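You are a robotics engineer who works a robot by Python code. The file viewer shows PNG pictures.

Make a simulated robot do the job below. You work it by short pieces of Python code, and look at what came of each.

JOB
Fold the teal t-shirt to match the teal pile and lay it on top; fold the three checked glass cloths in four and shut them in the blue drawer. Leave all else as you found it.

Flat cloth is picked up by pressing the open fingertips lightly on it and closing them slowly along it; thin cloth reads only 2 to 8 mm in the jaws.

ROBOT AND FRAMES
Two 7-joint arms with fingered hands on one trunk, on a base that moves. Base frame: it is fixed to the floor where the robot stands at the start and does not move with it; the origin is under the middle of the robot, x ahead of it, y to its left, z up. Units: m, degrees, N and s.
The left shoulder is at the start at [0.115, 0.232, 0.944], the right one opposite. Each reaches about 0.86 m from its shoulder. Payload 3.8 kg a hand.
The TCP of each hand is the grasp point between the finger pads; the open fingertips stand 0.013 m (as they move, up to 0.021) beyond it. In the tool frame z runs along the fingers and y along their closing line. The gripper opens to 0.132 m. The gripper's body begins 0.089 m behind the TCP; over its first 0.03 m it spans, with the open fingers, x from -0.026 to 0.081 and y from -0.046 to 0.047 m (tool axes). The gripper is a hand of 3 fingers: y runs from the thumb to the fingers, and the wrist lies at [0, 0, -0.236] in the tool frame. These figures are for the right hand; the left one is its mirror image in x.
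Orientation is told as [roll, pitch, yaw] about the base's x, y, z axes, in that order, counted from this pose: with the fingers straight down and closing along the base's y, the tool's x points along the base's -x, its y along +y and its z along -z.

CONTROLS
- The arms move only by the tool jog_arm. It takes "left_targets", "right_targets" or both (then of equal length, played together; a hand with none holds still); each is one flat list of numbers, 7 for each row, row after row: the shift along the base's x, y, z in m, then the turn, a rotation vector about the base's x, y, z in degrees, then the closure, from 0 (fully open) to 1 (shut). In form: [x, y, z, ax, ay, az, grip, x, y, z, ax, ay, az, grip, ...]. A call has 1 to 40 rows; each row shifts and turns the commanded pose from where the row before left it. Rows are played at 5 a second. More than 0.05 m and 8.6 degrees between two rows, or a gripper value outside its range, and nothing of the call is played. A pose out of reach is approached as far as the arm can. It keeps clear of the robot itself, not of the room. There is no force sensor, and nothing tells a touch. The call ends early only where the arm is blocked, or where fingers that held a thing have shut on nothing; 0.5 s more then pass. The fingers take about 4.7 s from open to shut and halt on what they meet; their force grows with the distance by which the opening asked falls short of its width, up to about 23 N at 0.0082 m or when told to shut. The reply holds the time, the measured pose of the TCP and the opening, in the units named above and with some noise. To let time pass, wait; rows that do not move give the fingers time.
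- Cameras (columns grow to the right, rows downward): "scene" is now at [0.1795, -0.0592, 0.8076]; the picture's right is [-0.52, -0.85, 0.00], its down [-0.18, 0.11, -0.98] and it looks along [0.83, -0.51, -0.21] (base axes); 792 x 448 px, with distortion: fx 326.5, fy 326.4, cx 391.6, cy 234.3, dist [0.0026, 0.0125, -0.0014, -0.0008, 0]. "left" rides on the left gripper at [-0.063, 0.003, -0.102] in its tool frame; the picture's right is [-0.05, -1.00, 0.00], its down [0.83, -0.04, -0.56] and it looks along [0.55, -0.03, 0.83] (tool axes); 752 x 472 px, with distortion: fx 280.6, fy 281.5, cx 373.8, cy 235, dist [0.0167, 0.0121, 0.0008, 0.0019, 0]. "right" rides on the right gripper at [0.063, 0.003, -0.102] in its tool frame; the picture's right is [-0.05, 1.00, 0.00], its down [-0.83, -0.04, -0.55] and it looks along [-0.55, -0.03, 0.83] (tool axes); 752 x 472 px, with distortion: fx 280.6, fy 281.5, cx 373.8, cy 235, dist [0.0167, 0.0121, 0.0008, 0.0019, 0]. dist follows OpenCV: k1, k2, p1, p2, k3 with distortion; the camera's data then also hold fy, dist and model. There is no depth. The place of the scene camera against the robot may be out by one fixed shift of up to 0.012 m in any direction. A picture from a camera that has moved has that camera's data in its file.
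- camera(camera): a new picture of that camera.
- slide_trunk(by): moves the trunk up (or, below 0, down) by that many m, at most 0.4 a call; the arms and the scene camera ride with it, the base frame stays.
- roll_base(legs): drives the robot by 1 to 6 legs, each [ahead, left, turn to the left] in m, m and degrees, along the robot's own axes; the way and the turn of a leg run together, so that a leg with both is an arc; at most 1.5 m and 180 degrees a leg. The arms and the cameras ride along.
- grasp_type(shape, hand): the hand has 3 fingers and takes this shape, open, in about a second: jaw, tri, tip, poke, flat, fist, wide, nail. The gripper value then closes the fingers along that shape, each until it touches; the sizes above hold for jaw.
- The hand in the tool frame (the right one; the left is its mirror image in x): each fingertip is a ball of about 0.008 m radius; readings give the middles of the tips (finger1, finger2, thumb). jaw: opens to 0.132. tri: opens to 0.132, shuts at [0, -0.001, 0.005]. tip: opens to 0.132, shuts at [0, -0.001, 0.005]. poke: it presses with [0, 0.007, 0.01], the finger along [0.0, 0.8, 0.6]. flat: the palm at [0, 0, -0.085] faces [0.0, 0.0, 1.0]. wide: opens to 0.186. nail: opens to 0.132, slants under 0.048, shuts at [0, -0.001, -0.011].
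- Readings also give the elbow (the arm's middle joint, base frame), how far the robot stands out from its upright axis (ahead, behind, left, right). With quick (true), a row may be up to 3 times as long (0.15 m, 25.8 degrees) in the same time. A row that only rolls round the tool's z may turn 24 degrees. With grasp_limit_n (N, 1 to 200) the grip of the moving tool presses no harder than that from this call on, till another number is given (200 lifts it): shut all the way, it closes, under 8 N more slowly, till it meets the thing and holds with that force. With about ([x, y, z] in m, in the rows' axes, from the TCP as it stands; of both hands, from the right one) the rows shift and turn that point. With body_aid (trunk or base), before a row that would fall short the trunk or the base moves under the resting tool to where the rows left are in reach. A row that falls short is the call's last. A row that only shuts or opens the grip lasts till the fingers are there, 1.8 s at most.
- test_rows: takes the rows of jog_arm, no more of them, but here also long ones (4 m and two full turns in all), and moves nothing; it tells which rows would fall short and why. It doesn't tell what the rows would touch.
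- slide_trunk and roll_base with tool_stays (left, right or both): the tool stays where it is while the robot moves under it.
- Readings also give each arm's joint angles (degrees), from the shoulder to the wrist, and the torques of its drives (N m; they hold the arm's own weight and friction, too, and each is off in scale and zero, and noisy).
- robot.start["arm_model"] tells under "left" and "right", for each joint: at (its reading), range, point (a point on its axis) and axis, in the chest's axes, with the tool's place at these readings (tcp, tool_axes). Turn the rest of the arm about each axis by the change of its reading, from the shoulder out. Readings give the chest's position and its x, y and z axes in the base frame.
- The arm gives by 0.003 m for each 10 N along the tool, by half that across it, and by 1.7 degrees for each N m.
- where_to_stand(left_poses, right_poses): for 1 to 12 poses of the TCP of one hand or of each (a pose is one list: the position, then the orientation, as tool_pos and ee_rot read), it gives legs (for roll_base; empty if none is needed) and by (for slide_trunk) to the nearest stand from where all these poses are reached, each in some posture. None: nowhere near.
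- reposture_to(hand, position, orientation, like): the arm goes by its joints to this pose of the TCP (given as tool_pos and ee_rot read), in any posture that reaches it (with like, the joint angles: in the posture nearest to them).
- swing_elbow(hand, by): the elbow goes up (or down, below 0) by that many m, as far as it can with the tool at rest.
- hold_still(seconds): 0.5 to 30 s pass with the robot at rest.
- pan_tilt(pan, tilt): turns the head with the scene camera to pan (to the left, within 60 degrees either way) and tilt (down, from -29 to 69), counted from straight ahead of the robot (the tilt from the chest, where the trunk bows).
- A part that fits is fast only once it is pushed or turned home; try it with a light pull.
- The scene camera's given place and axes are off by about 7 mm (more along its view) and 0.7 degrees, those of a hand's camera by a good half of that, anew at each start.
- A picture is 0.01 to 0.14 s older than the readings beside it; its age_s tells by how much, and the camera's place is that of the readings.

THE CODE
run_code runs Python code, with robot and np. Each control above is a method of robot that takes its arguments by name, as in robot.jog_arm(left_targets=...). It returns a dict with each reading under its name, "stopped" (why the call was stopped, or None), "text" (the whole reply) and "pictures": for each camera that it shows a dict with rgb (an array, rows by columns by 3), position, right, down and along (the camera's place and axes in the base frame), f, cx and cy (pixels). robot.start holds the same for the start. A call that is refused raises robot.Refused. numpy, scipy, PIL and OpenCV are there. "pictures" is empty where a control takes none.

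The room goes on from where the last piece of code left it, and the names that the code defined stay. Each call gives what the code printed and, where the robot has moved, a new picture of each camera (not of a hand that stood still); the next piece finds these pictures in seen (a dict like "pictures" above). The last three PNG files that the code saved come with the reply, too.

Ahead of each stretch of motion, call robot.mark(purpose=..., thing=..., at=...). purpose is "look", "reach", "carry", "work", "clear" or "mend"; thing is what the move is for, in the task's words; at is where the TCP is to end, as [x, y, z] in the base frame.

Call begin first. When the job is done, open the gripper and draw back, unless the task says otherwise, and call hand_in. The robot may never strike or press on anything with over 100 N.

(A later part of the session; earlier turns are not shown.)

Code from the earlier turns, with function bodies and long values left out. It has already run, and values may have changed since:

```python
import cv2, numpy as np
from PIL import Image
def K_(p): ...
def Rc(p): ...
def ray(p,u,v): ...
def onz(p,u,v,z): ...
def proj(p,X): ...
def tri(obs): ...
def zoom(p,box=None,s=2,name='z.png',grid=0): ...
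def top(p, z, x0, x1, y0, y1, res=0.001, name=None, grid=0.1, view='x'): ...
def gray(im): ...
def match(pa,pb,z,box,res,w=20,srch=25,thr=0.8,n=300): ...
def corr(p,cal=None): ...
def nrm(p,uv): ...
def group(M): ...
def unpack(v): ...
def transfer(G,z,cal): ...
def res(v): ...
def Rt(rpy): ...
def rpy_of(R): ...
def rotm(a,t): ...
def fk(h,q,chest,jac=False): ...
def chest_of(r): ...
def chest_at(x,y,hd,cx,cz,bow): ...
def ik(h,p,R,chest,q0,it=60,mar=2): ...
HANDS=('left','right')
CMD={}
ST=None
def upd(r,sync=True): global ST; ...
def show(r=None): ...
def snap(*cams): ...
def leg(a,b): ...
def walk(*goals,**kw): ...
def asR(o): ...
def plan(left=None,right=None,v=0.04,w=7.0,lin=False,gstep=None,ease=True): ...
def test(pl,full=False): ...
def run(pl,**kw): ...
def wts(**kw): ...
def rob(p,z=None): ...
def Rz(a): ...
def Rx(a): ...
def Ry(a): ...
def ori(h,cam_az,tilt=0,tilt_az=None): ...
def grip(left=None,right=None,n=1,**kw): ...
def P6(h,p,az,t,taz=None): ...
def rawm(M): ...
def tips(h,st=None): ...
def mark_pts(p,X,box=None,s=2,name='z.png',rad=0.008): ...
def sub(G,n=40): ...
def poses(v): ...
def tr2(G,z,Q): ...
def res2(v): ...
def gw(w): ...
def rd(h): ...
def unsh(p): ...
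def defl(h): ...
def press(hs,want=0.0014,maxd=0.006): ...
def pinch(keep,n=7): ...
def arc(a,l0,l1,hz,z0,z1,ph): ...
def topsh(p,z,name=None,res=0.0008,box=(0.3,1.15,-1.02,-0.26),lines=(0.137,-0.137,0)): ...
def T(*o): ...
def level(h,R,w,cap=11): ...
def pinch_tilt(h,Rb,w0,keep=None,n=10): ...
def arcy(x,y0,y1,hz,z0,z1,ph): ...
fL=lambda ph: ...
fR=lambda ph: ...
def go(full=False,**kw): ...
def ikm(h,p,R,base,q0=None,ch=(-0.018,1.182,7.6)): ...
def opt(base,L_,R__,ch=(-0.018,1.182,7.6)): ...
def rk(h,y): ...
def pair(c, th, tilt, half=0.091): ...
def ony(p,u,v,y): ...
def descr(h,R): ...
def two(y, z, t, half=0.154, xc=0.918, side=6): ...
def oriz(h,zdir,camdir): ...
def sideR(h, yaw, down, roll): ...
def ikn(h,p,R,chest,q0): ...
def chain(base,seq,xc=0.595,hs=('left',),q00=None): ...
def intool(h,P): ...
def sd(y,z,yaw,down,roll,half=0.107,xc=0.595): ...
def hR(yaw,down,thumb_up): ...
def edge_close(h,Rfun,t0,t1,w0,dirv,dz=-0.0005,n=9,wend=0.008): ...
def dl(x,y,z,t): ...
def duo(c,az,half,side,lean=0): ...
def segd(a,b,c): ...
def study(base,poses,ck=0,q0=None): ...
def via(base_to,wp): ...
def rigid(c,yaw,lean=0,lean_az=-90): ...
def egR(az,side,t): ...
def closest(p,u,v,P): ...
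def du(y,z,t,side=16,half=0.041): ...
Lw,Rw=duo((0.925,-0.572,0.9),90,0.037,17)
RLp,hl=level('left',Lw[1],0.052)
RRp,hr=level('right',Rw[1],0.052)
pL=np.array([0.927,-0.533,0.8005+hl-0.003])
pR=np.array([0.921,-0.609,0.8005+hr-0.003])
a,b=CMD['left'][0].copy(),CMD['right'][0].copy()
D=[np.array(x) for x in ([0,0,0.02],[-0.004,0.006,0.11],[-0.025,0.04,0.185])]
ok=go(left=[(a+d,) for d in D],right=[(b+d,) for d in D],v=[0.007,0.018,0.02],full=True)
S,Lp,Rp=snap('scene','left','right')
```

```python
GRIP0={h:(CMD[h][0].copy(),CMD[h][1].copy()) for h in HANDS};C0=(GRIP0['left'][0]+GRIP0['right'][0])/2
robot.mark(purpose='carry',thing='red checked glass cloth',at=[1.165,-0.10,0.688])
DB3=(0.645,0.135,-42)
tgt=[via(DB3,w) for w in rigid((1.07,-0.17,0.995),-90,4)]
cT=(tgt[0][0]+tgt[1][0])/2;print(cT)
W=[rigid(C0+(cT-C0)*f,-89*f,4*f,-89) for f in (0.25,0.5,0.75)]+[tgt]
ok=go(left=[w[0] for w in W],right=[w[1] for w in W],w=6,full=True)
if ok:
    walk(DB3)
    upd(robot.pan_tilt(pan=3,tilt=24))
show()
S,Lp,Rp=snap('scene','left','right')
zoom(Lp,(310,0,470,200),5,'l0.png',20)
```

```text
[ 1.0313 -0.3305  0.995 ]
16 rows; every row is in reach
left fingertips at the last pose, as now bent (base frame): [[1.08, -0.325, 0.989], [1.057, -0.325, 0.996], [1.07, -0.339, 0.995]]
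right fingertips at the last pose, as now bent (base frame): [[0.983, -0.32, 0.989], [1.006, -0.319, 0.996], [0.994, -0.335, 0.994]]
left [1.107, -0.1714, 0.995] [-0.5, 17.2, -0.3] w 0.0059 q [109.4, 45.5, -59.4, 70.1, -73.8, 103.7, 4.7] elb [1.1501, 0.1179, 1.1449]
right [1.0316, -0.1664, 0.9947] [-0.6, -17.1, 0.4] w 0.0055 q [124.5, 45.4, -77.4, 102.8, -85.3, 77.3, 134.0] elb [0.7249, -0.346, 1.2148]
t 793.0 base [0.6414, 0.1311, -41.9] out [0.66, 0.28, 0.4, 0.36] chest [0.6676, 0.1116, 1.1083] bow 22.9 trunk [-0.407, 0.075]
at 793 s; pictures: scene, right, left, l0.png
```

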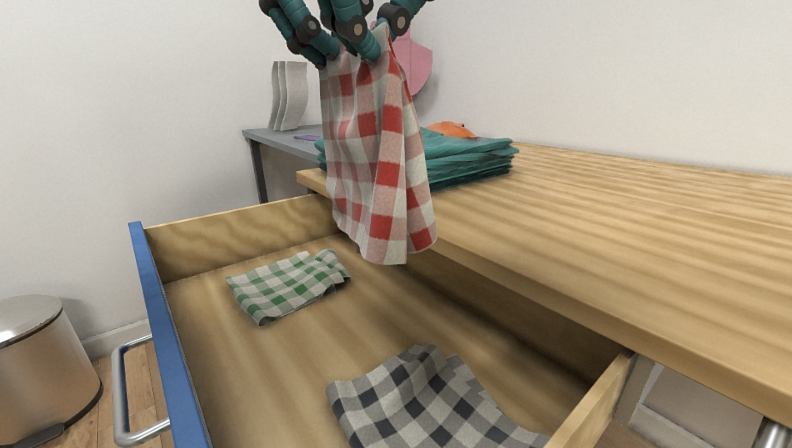

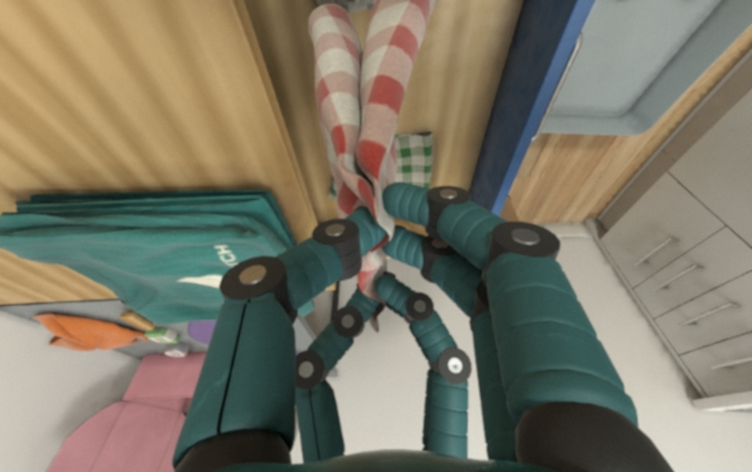

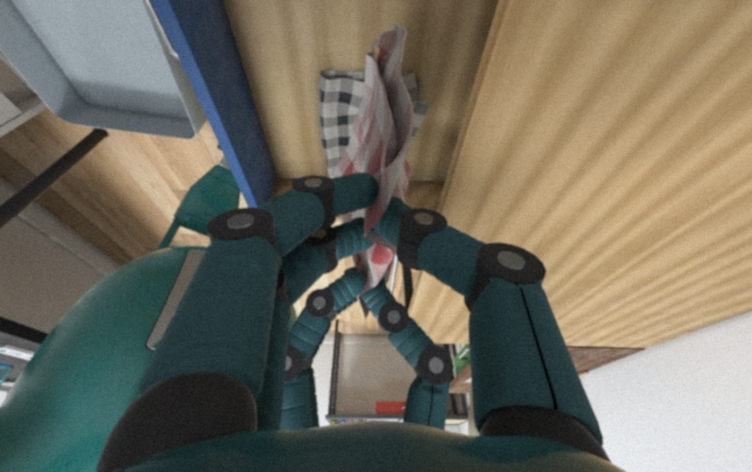

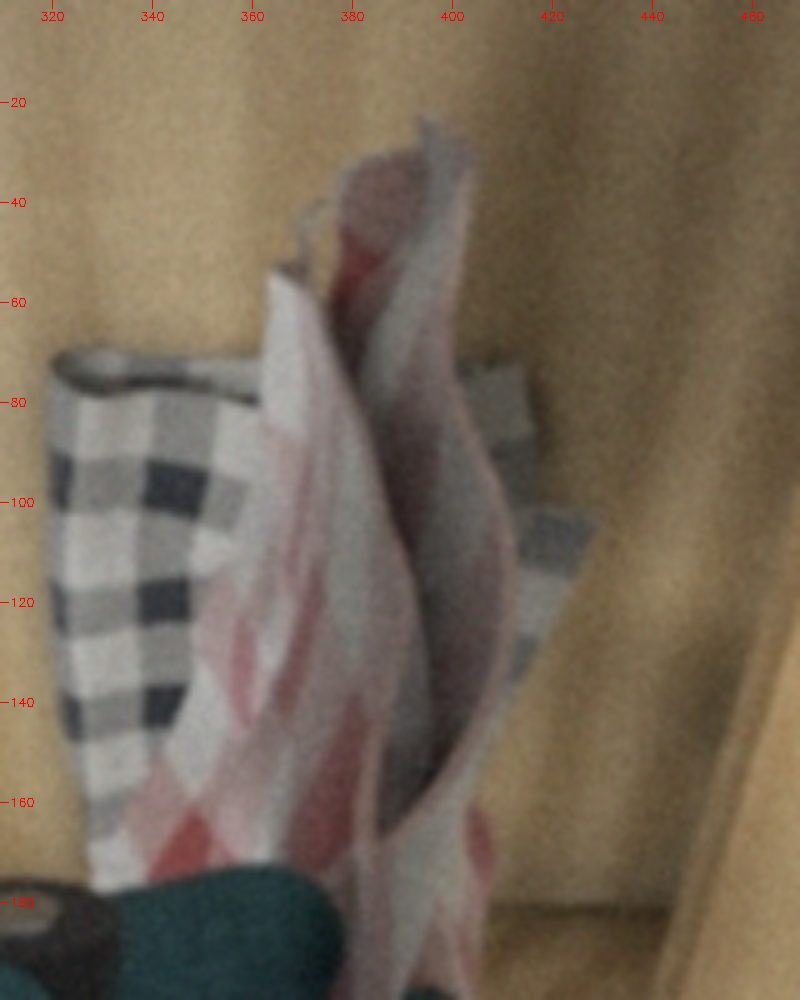

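```python
print('panel',onz(Rp,560,5,0.775),onz(Rp,480,200,0.775),onz(Lp,190,0,0.775),onz(Lp,272,190,0.775))
print('table',onz(Rp,240,0,0.801),onz(Lp,500,0,0.801))
print('grey edge',onz(Lp,340,71,0.668),'green edge',onz(Rp,415,133,0.668),onz(S,262,325,0.664),onz(S,330,382,0.675))
xc=1.132
W=[rigid((xc,y,z),-88,t) for y,z,t in [(-0.215,0.90,20),(-0.243,0.845,32),(-0.232,0.82,35),(-0.19,0.79,35),(-0.143,0.741,33),(-0.115,0.704,29),(-0.100,0.689,26)]]
pl=plan(left=[w[0] for w in W],right=[w[1] for w in W],v=[0.03,0.02,0.01,0.012,0.013,0.012,0.008]);r=test(pl,True)
```

```text
panel [ 1.0107 -0.0091  0.775 ] [ 1.2375 -0.0181  0.775 ] [ 1.1304 -0.0162  0.775 ] [ 0.9181 -0.0315  0.775 ]
table [ 0.9876 -0.2688  0.801 ] [ 1.146  -0.2696  0.801 ]
grey edge [ 1.0401 -0.1295  0.668 ] green edge [ 1.1872 -0.1075  0.668 ] [ 1.1923 -0.0871  0.664 ] [ 1.0399 -0.1099  0.675 ]
27 rows; every row is in reach
left fingertips at the last pose, as now bent (base frame): [[1.181, -0.098, 0.681], [1.158, -0.096, 0.688], [1.17, -0.107, 0.691]]
right fingertips at the last pose, as now bent (base frame): [[1.083, -0.093, 0.68], [1.106, -0.091, 0.686], [1.095, -0.104, 0.689]]
at 793 s; pictures: scene
```

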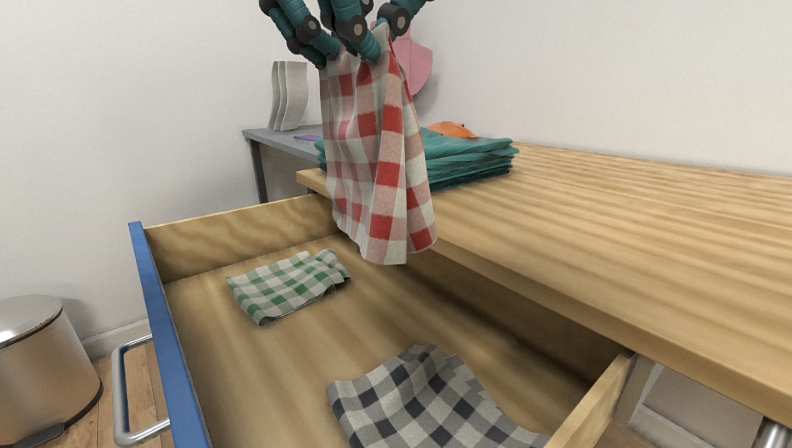

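```python
a=top(S,0.772,0.80,1.44,-0.33,0.08,0.001,None,0.05,'y');b=top(Rp,0.772,0.80,1.44,-0.33,0.08,0.001,None,0.05,'y');c=top(Lp,0.772,0.80,1.44,-0.33,0.08,0.001,None,0.05,'y')
Image.fromarray(np.hstack([a,b,c])).save('t.png')
```

```text
at 793 s; pictures: t.png
```

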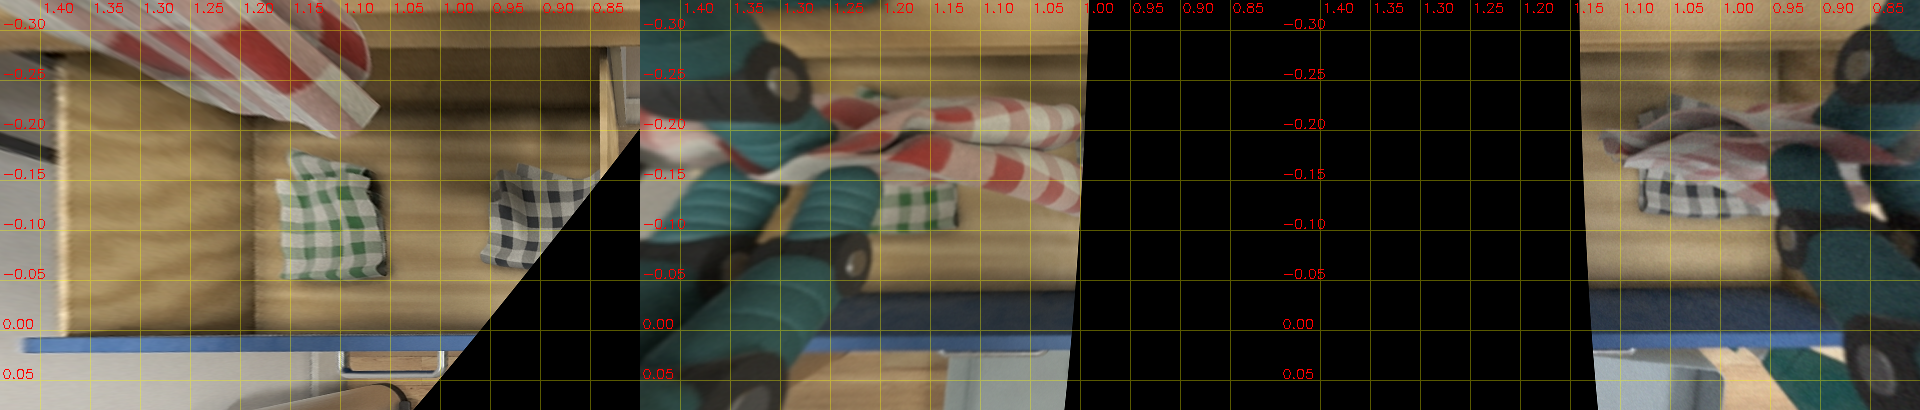

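```python
xc=1.128
W=[rigid((xc,y,z),-88,t) for y,z,t in [(-0.215,0.90,20),(-0.243,0.845,32),(-0.232,0.82,35),(-0.19,0.79,35),(-0.143,0.741,33),(-0.115,0.704,29),(-0.099,0.689,25)]]
ok=go(left=[w[0] for w in W],right=[w[1] for w in W],v=[0.03,0.02,0.01,0.012,0.013,0.012,0.008],full=True)
rd('left');rd('right')
S,Lp,Rp=snap('scene','left','right')
```

```text
28 rows; every row is in reach
left fingertips at the last pose, as now bent (base frame): [[1.177, -0.097, 0.682], [1.154, -0.095, 0.689], [1.166, -0.107, 0.691]]
right fingertips at the last pose, as now bent (base frame): [[1.079, -0.092, 0.68], [1.102, -0.09, 0.686], [1.091, -0.103, 0.689]]
left cmd [ 1.1661 -0.1005  0.6897] meas [1.1662, -0.1005, 0.6895] [-22.6, 16.6, -4.7] w 0.0059 tq [10.15, 9.72, 7.48, 1.02, 0.07, -0.4, 0.02] tips [[-0.0122, 0.0063, 0.0034], [0.0122, 0.0063, 0.003], [0.0, -0.0051, 0.0009]]
right cmd [ 1.0899 -0.0975  0.6883] meas [1.0902, -0.0977, 0.6889] [-22.3, -14.7, 8.2] w 0.0053 tq [16.72, 2.21, 4.2, 0.33, -0.16, 0.43, 0.09] tips [[0.0122, 0.0078, 0.0035], [-0.0122, 0.0071, 0.0045], [-0.0001, -0.0057, 0.0019]]
at 799 s; pictures: scene, right, left
```

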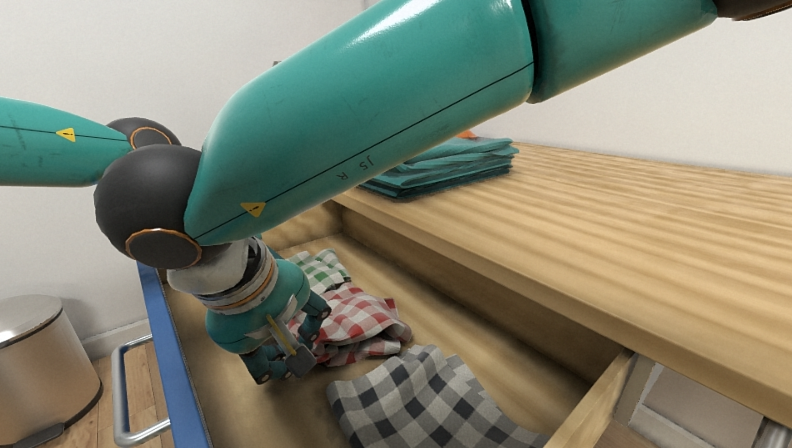

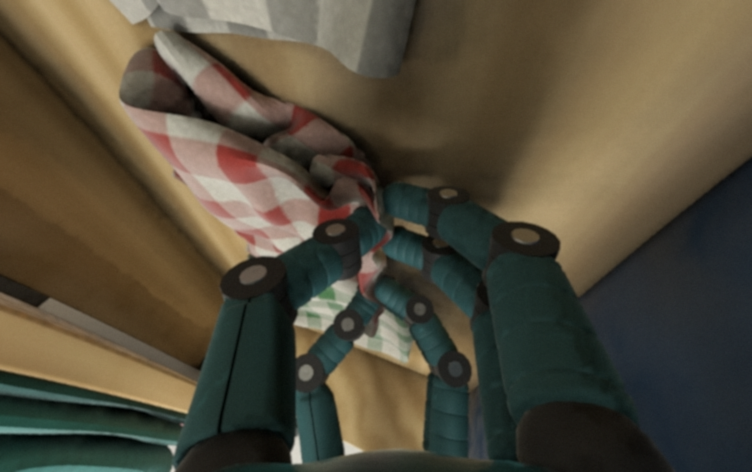

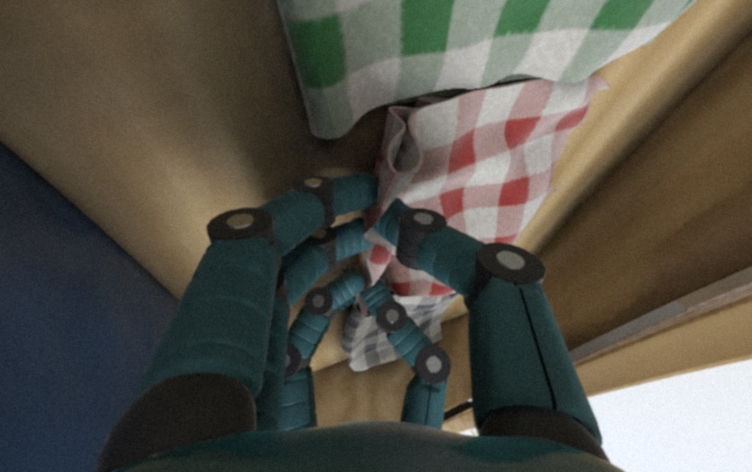

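```python
W=[rigid((xc,-0.083,0.686),-88,16)]
ok=go(left=[w[0] for w in W],right=[w[1] for w in W],v=0.007,w=4)
Lp,Rp=snap('left','right');Image.fromarray(np.hstack([Lp['rgb'],Rp['rgb']])).save('l0.png')
robot.mark(purpose='clear',thing='red checked glass cloth',at=[1.19,-0.14,0.85])
g=gw(0.028)
W=[rigid((xc,y,z),-88,t) for y,z,t in [(-0.087,0.690,15),(-0.072,0.70,7),(-0.075,0.755,4)]]
Lw,Rw=duo((xc,-0.15,0.86),0,0.065,14)
if ok: ok=go(left=[w[0]+(g,) for w in W]+[Lw+(g,)],right=[w[1]+(g,) for w in W]+[Rw+(g,)],v=[0.005,0.009,0.02,0.035],gstep=0.05,full=True)
S,Lp,Rp=snap('scene','left','right')
a=top(Lp,0.672,0.98,1.30,-0.33,-0.03,0.0005,None,0.05,'y');b=top(Rp,0.672,0.98,1.30,-0.33,-0.03,0.0005,None,0.05,'y')
Image.fromarray(np.hstack([a,b])).save('t.png')
zoom(S,(210,230,520,448),4,'s0.png')
```

```text
14 rows; every row is in reach
left fingertips at the last pose, as now bent (base frame): [[1.204, -0.144, 0.855], [1.181, -0.144, 0.861], [1.193, -0.156, 0.86]]
right fingertips at the last pose, as now bent (base frame): [[1.052, -0.141, 0.855], [1.076, -0.142, 0.86], [1.064, -0.155, 0.859]]
at 804 s; pictures: scene, right, left, l0.png, t.png, s0.png
```

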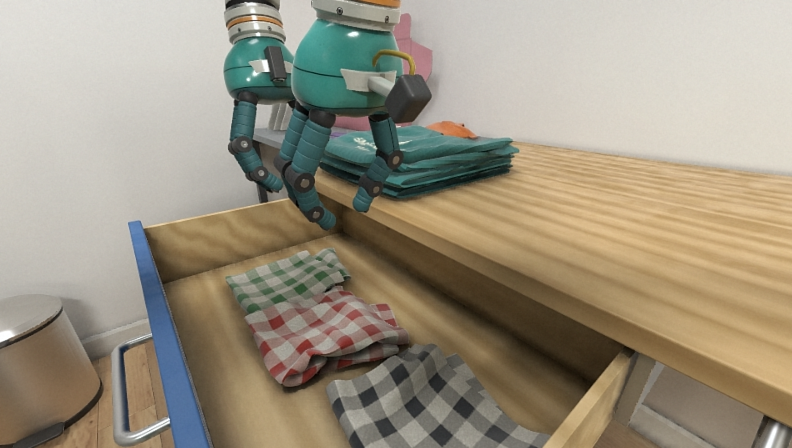

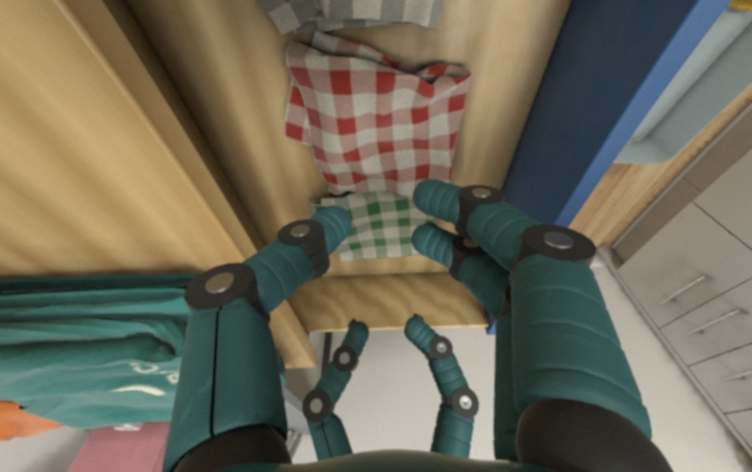

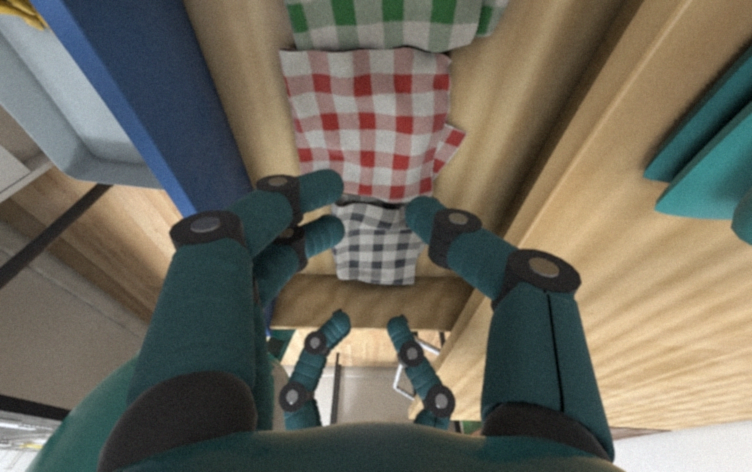

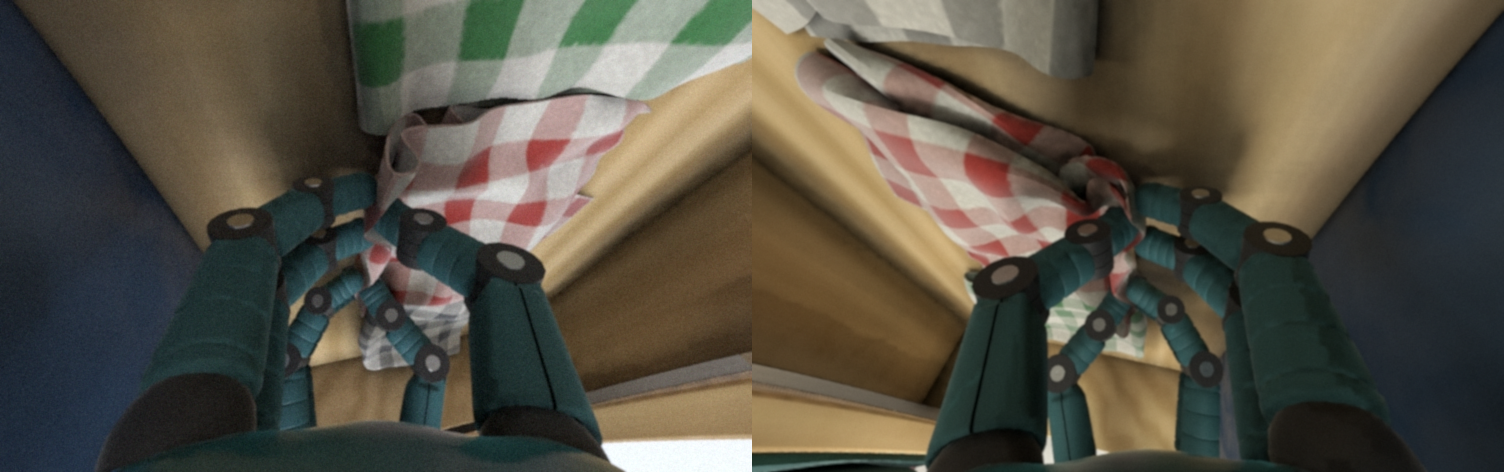

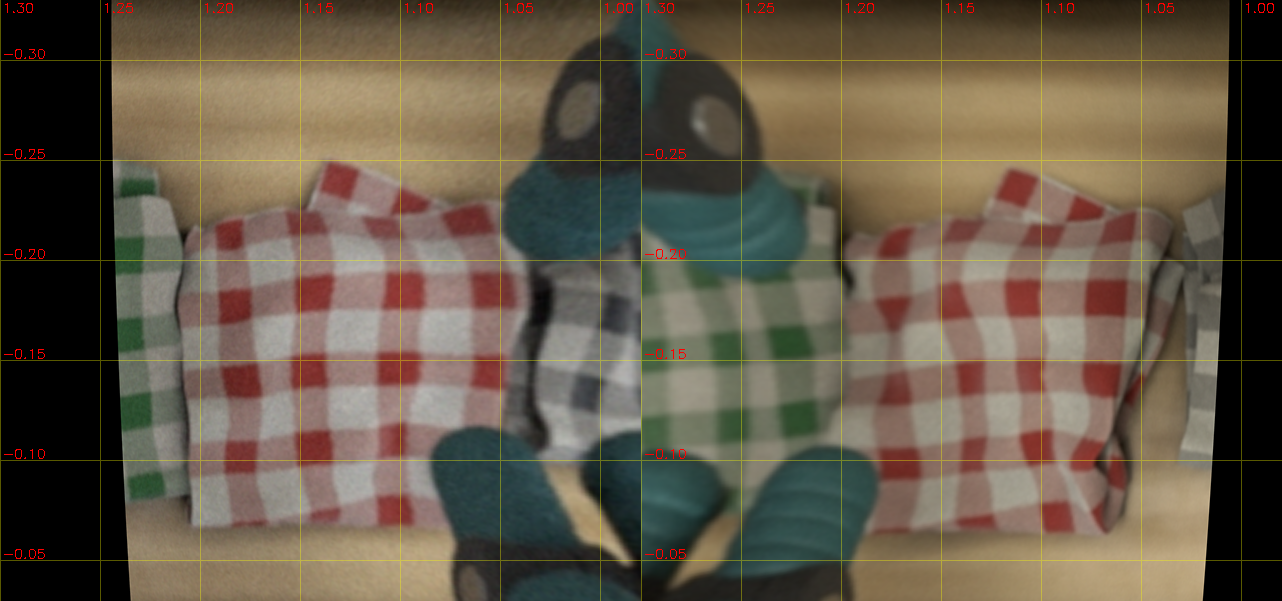

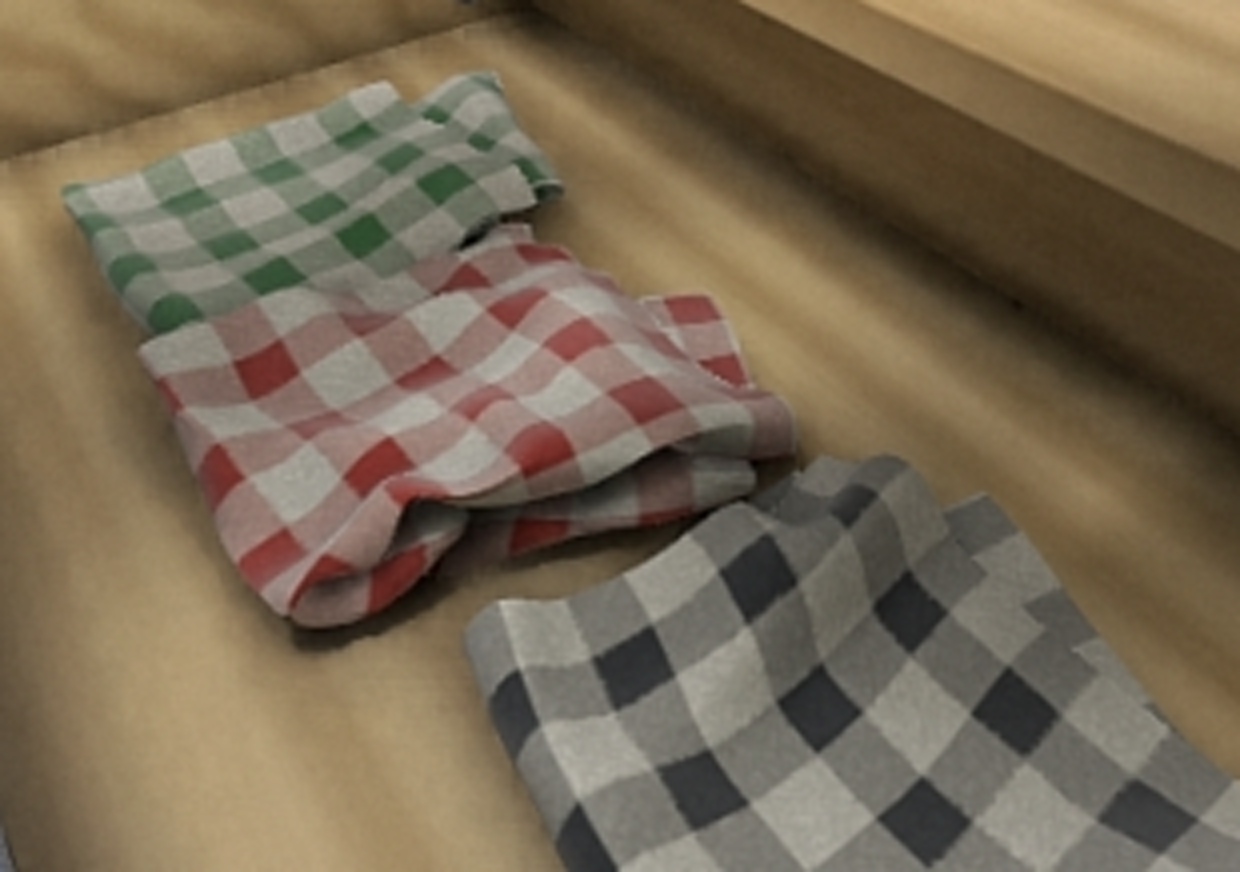

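```python
zoom(Rp,(270,0,490,210),5,'r0.png',20);zoom(S,(235,280,425,400),6,'s0.png',10);zoom(Lp,(270,30,480,300),4,'l0.png',20)
```

```text
at 804 s; pictures: r0.png, s0.png, l0.png
```

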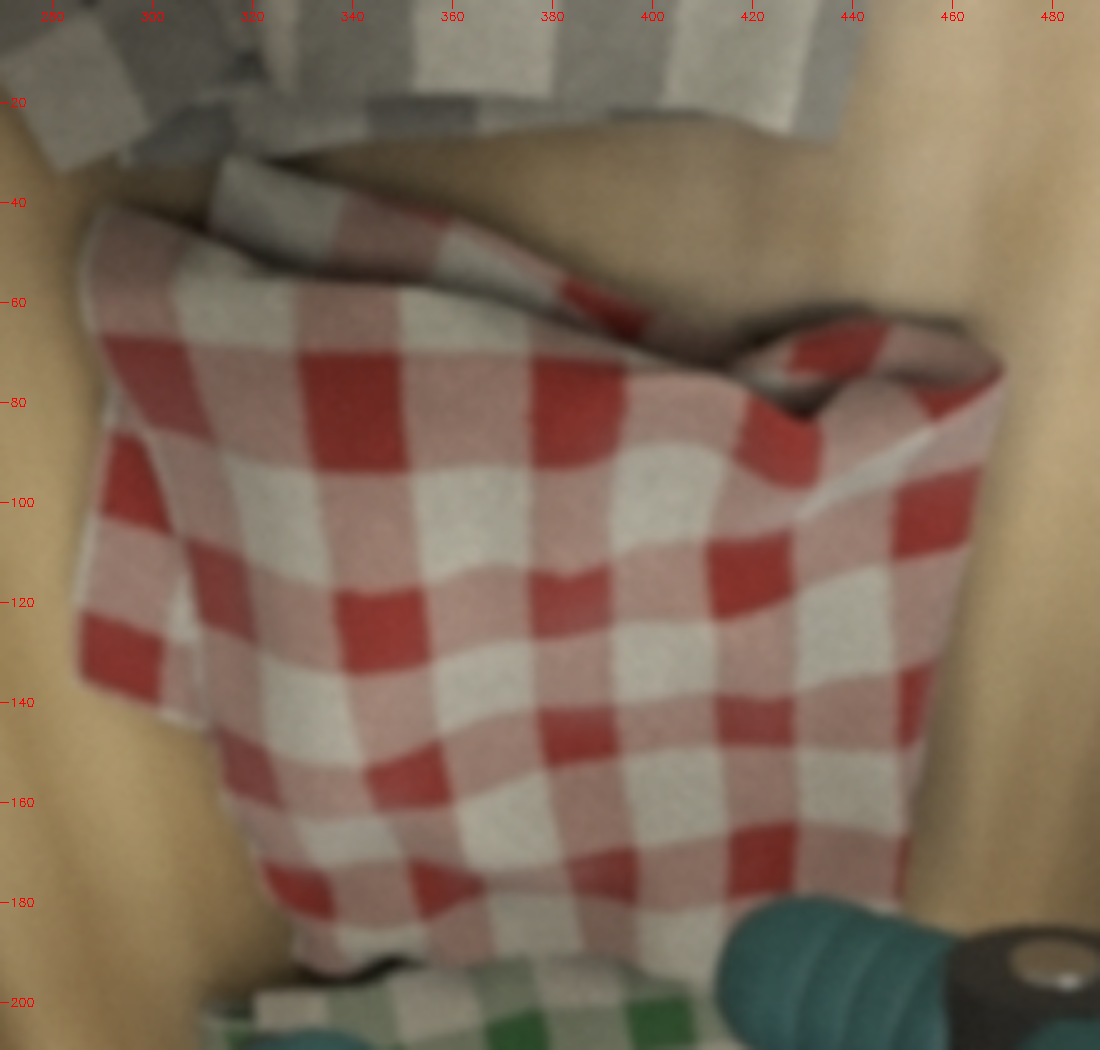

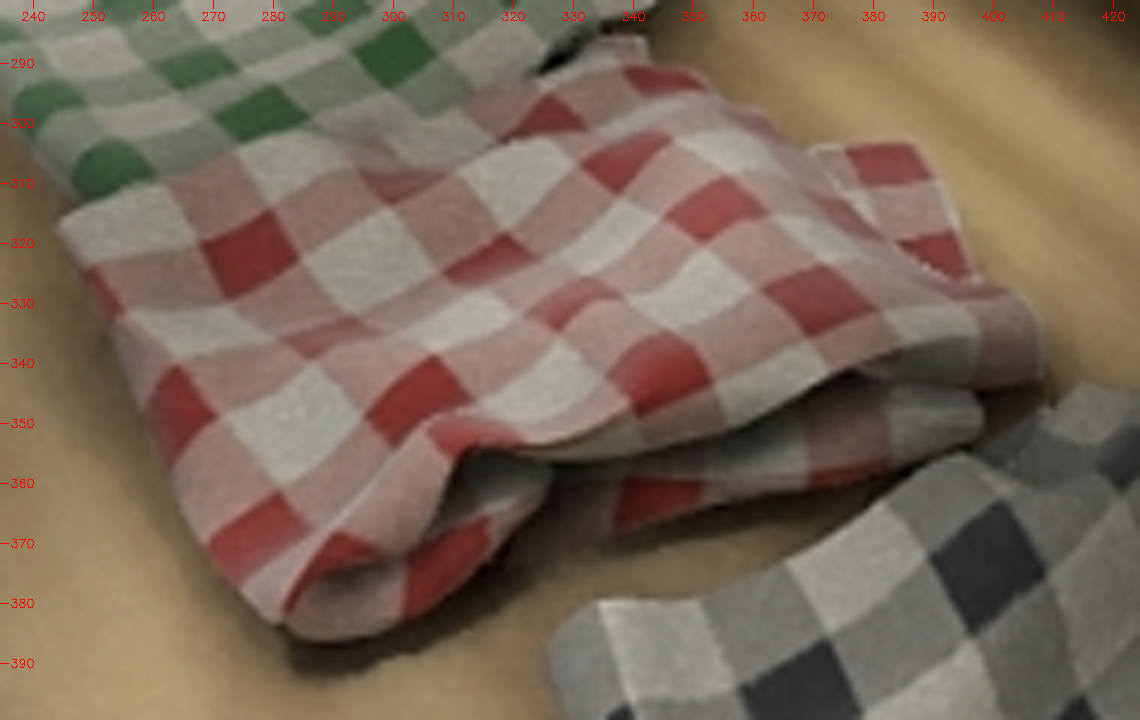

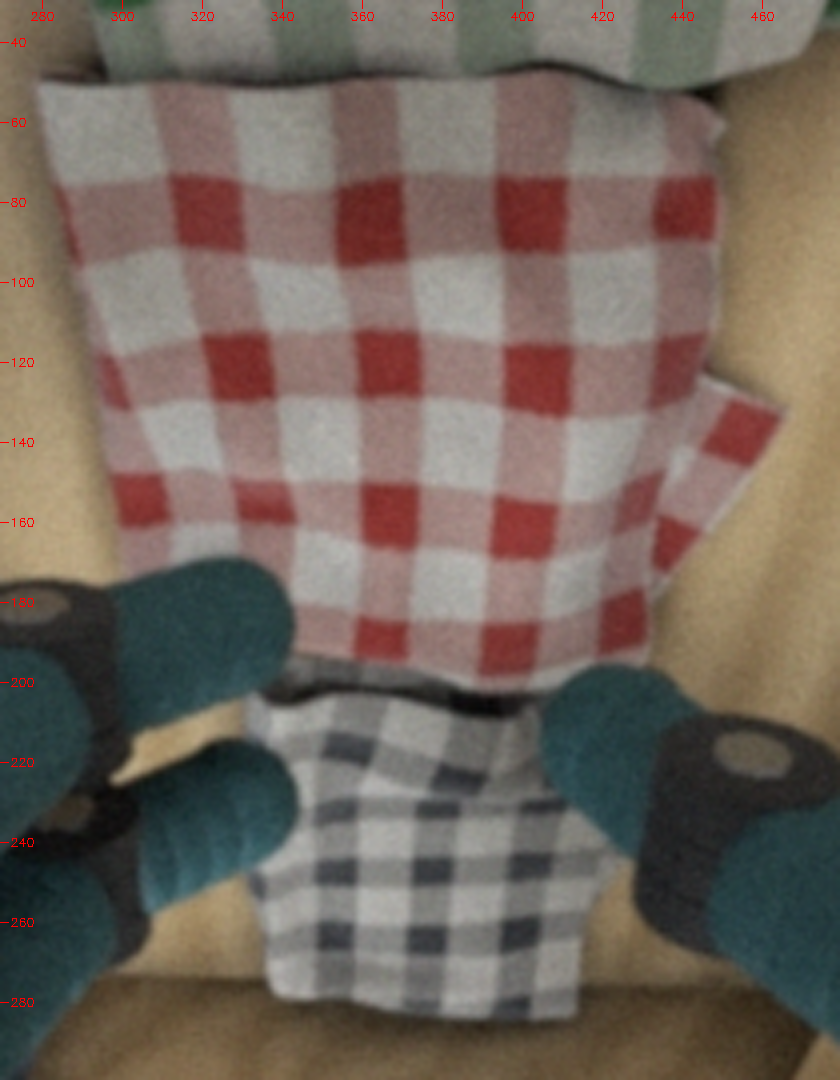

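```python
print('peak');T((S,312,352),(Rp,427,88))
print('sq5');T((S,345,342),(Rp,385,82));T((Lp,365,189),(Rp,385,82))
print('sq3');T((S,371,329),(Rp,340,82));T((Lp,397,192),(Rp,340,82))
print('mid');T((Lp,402,160),(Rp,346,125))
print('inner corner');T((S,388,303),(Rp,286,136));T((Lp,466,132),(Rp,286,136))
print('outer corner');T((Lp,451,60),(Rp,329,192))
print('fold corner');T((Lp,279,50),(S,244,316))
```

```text
peak
[ 1.0676 -0.1053  0.6979] sh [0.7035 0.358 ] [[0.6, 0.2], [0.5, 0.7]]
sq5
[ 1.0602 -0.1417  0.6972] sh [0.6959 0.3217] [[-0.5, -0.2], [-0.5, -0.5]]
[ 1.0656 -0.1427  0.6832] sh [0.7013 0.3207] [[-1.6, -0.0], [-2.2, 0.2]]
sq3
[ 1.0588 -0.1786  0.6971] sh [0.6943 0.2848] [[0.2, 0.0], [0.3, 0.3]]
[ 1.0634 -0.1821  0.6837] sh [0.6989 0.2812] [[-1.4, -0.2], [-2.0, 0.3]]
mid
[ 1.1053 -0.1829  0.6784] sh [0.7408 0.2802] [[-2.2, -0.2], [-2.5, 0.4]]
inner corner
[ 1.116  -0.2473  0.6711] sh [0.7512 0.2158] [[-1.2, -0.2], [-1.5, -1.1]]
[ 1.1278 -0.2548  0.6522] sh [0.7629 0.2082] [[-1.9, -0.4], [-1.9, 0.5]]
outer corner
[ 1.2011 -0.2171  0.6642] sh [0.8364 0.2456] [[-2.4, -0.3], [-1.7, 0.4]]
fold corner
[ 1.2063 -0.0696  0.6783] sh [0.8423 0.393 ] [[0.2, -0.0], [-0.1, -0.0]]
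at 804 s; pictures: none, as the robot has not moved
```

```python
show()
```

```text
left [1.1936, -0.1498, 0.8605] [0.2, 14.2, 0.0] w 0.0279 q [98.2, 45.1, -62.6, 60.2, -84.3, 95.5, -12.0] elb [1.157, 0.133, 1.082]
right [1.0623, -0.1492, 0.8604] [-0.1, -14.1, 0.2] w 0.0279 q [112.8, 34.2, -82.8, 95.0, -97.4, 71.4, 135.2] elb [0.7692, -0.3279, 1.1321]
t 803.9 base [0.6414, 0.1311, -41.9] out [0.7, 0.28, 0.41, 0.32] chest [0.6678, 0.1114, 1.1074] bow 23.0 trunk [-0.407, 0.075]
at 804 s; pictures: none, as the robot has not moved
```

```python
import inspect
ps,pl_,pr_=snap('scene','left','right')
zoom(ps,None,2,'a.png')
zoom(pl_,None,2,'b.png')
zoom(pr_,None,2,'c.png')
print(CMD['left'][0],CMD['right'][0],ST['robot x, y, heading'])
```

```text
[ 1.193 -0.15   0.86 ] [ 1.063 -0.15   0.86 ] [0.6414, 0.1311, -41.9]
at 804 s; pictures: a.png, b.png, c.png
```

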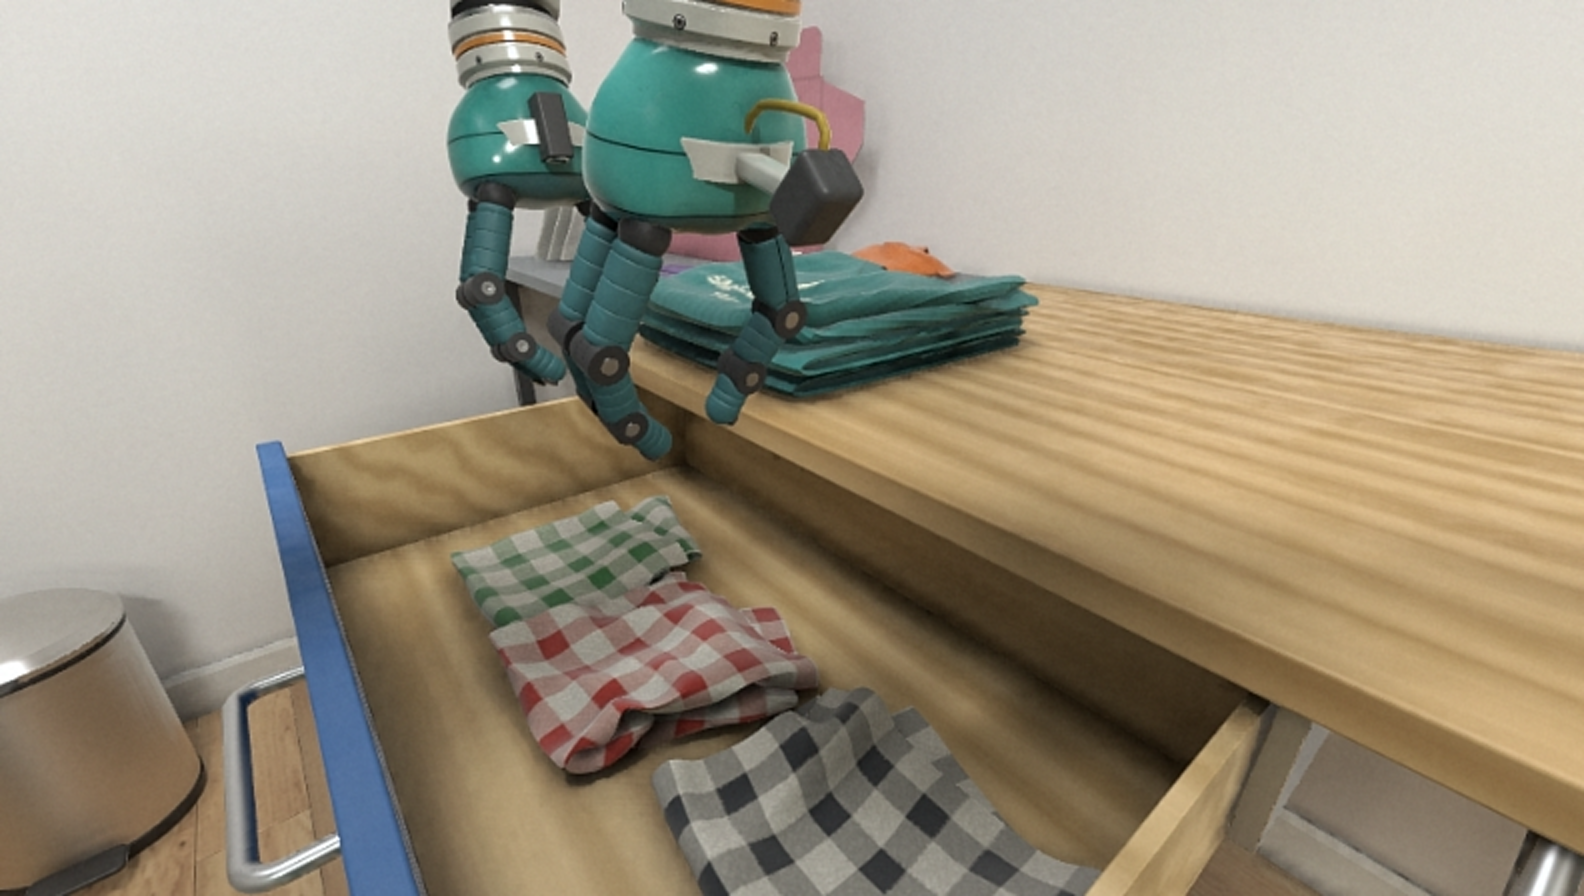

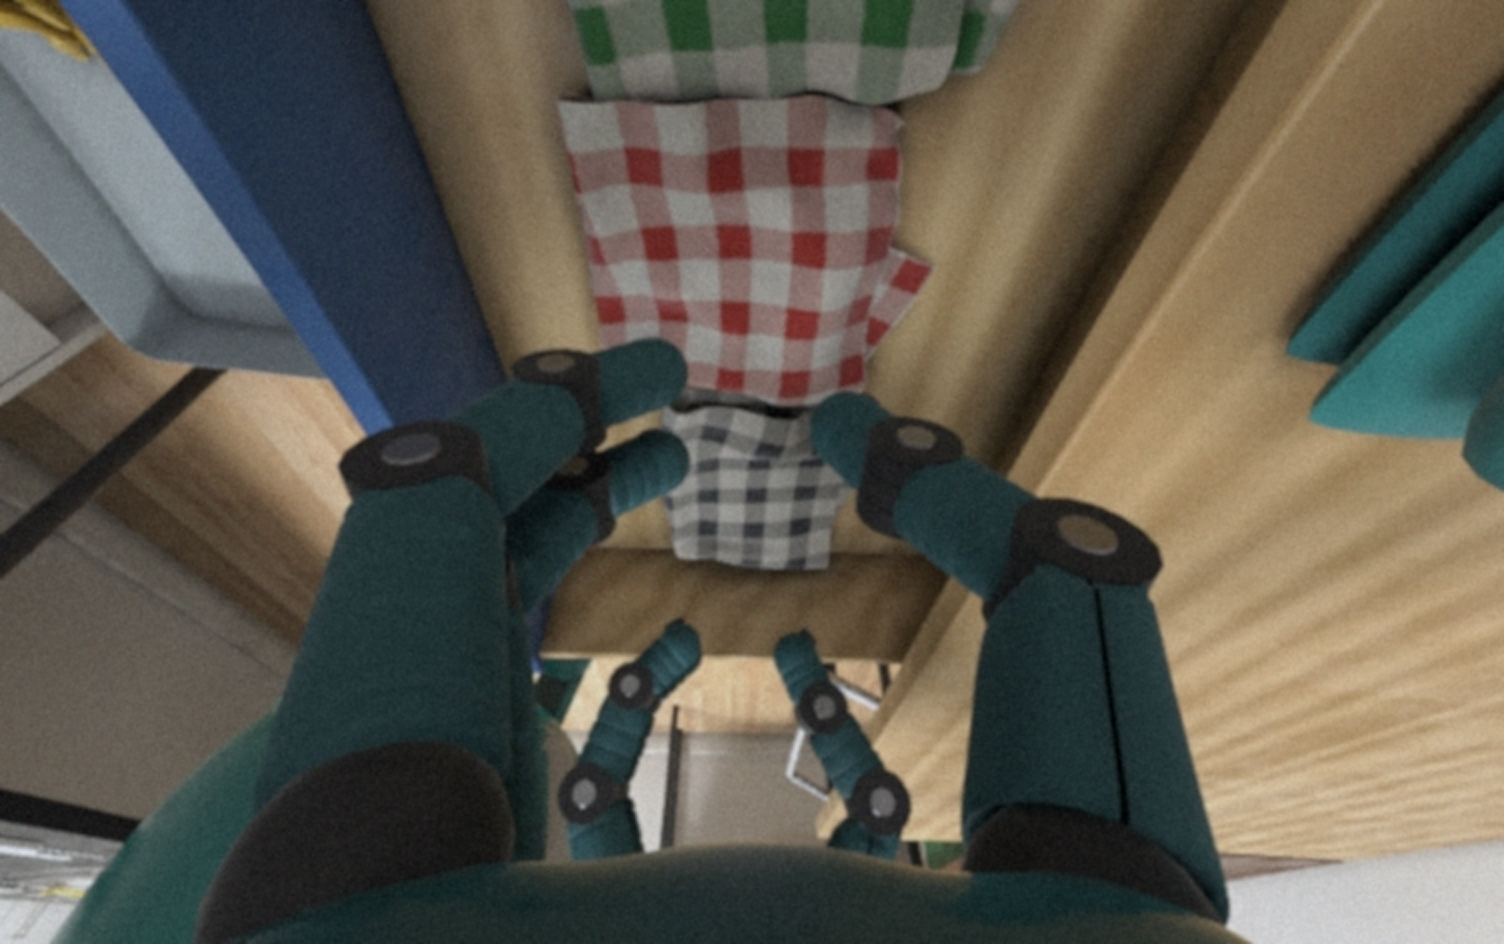

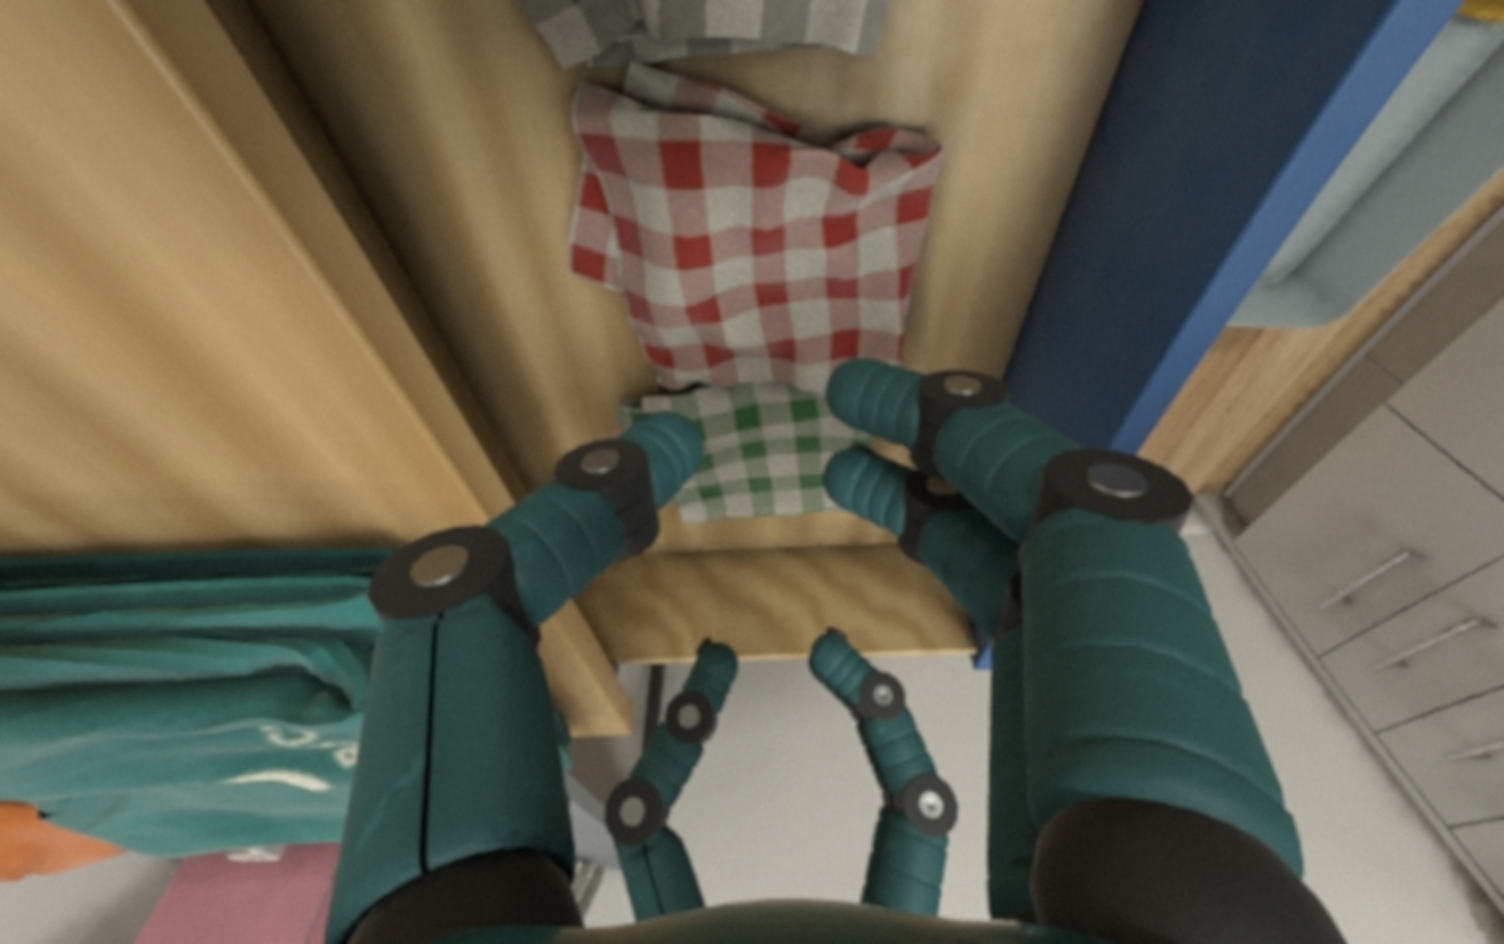

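```python
zoom(pl_,(260,20,490,230),6,'a.png',20)
zoom(pr_,(270,10,490,220),6,'b.png',20)
zoom(ps,(220,240,430,400),6,'c.png',20)
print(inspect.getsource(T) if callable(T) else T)
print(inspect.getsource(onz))
```

```text
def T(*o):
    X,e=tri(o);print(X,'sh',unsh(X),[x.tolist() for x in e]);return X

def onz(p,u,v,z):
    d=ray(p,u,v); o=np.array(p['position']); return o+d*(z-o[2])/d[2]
at 804 s; pictures: a.png, b.png, c.png
```

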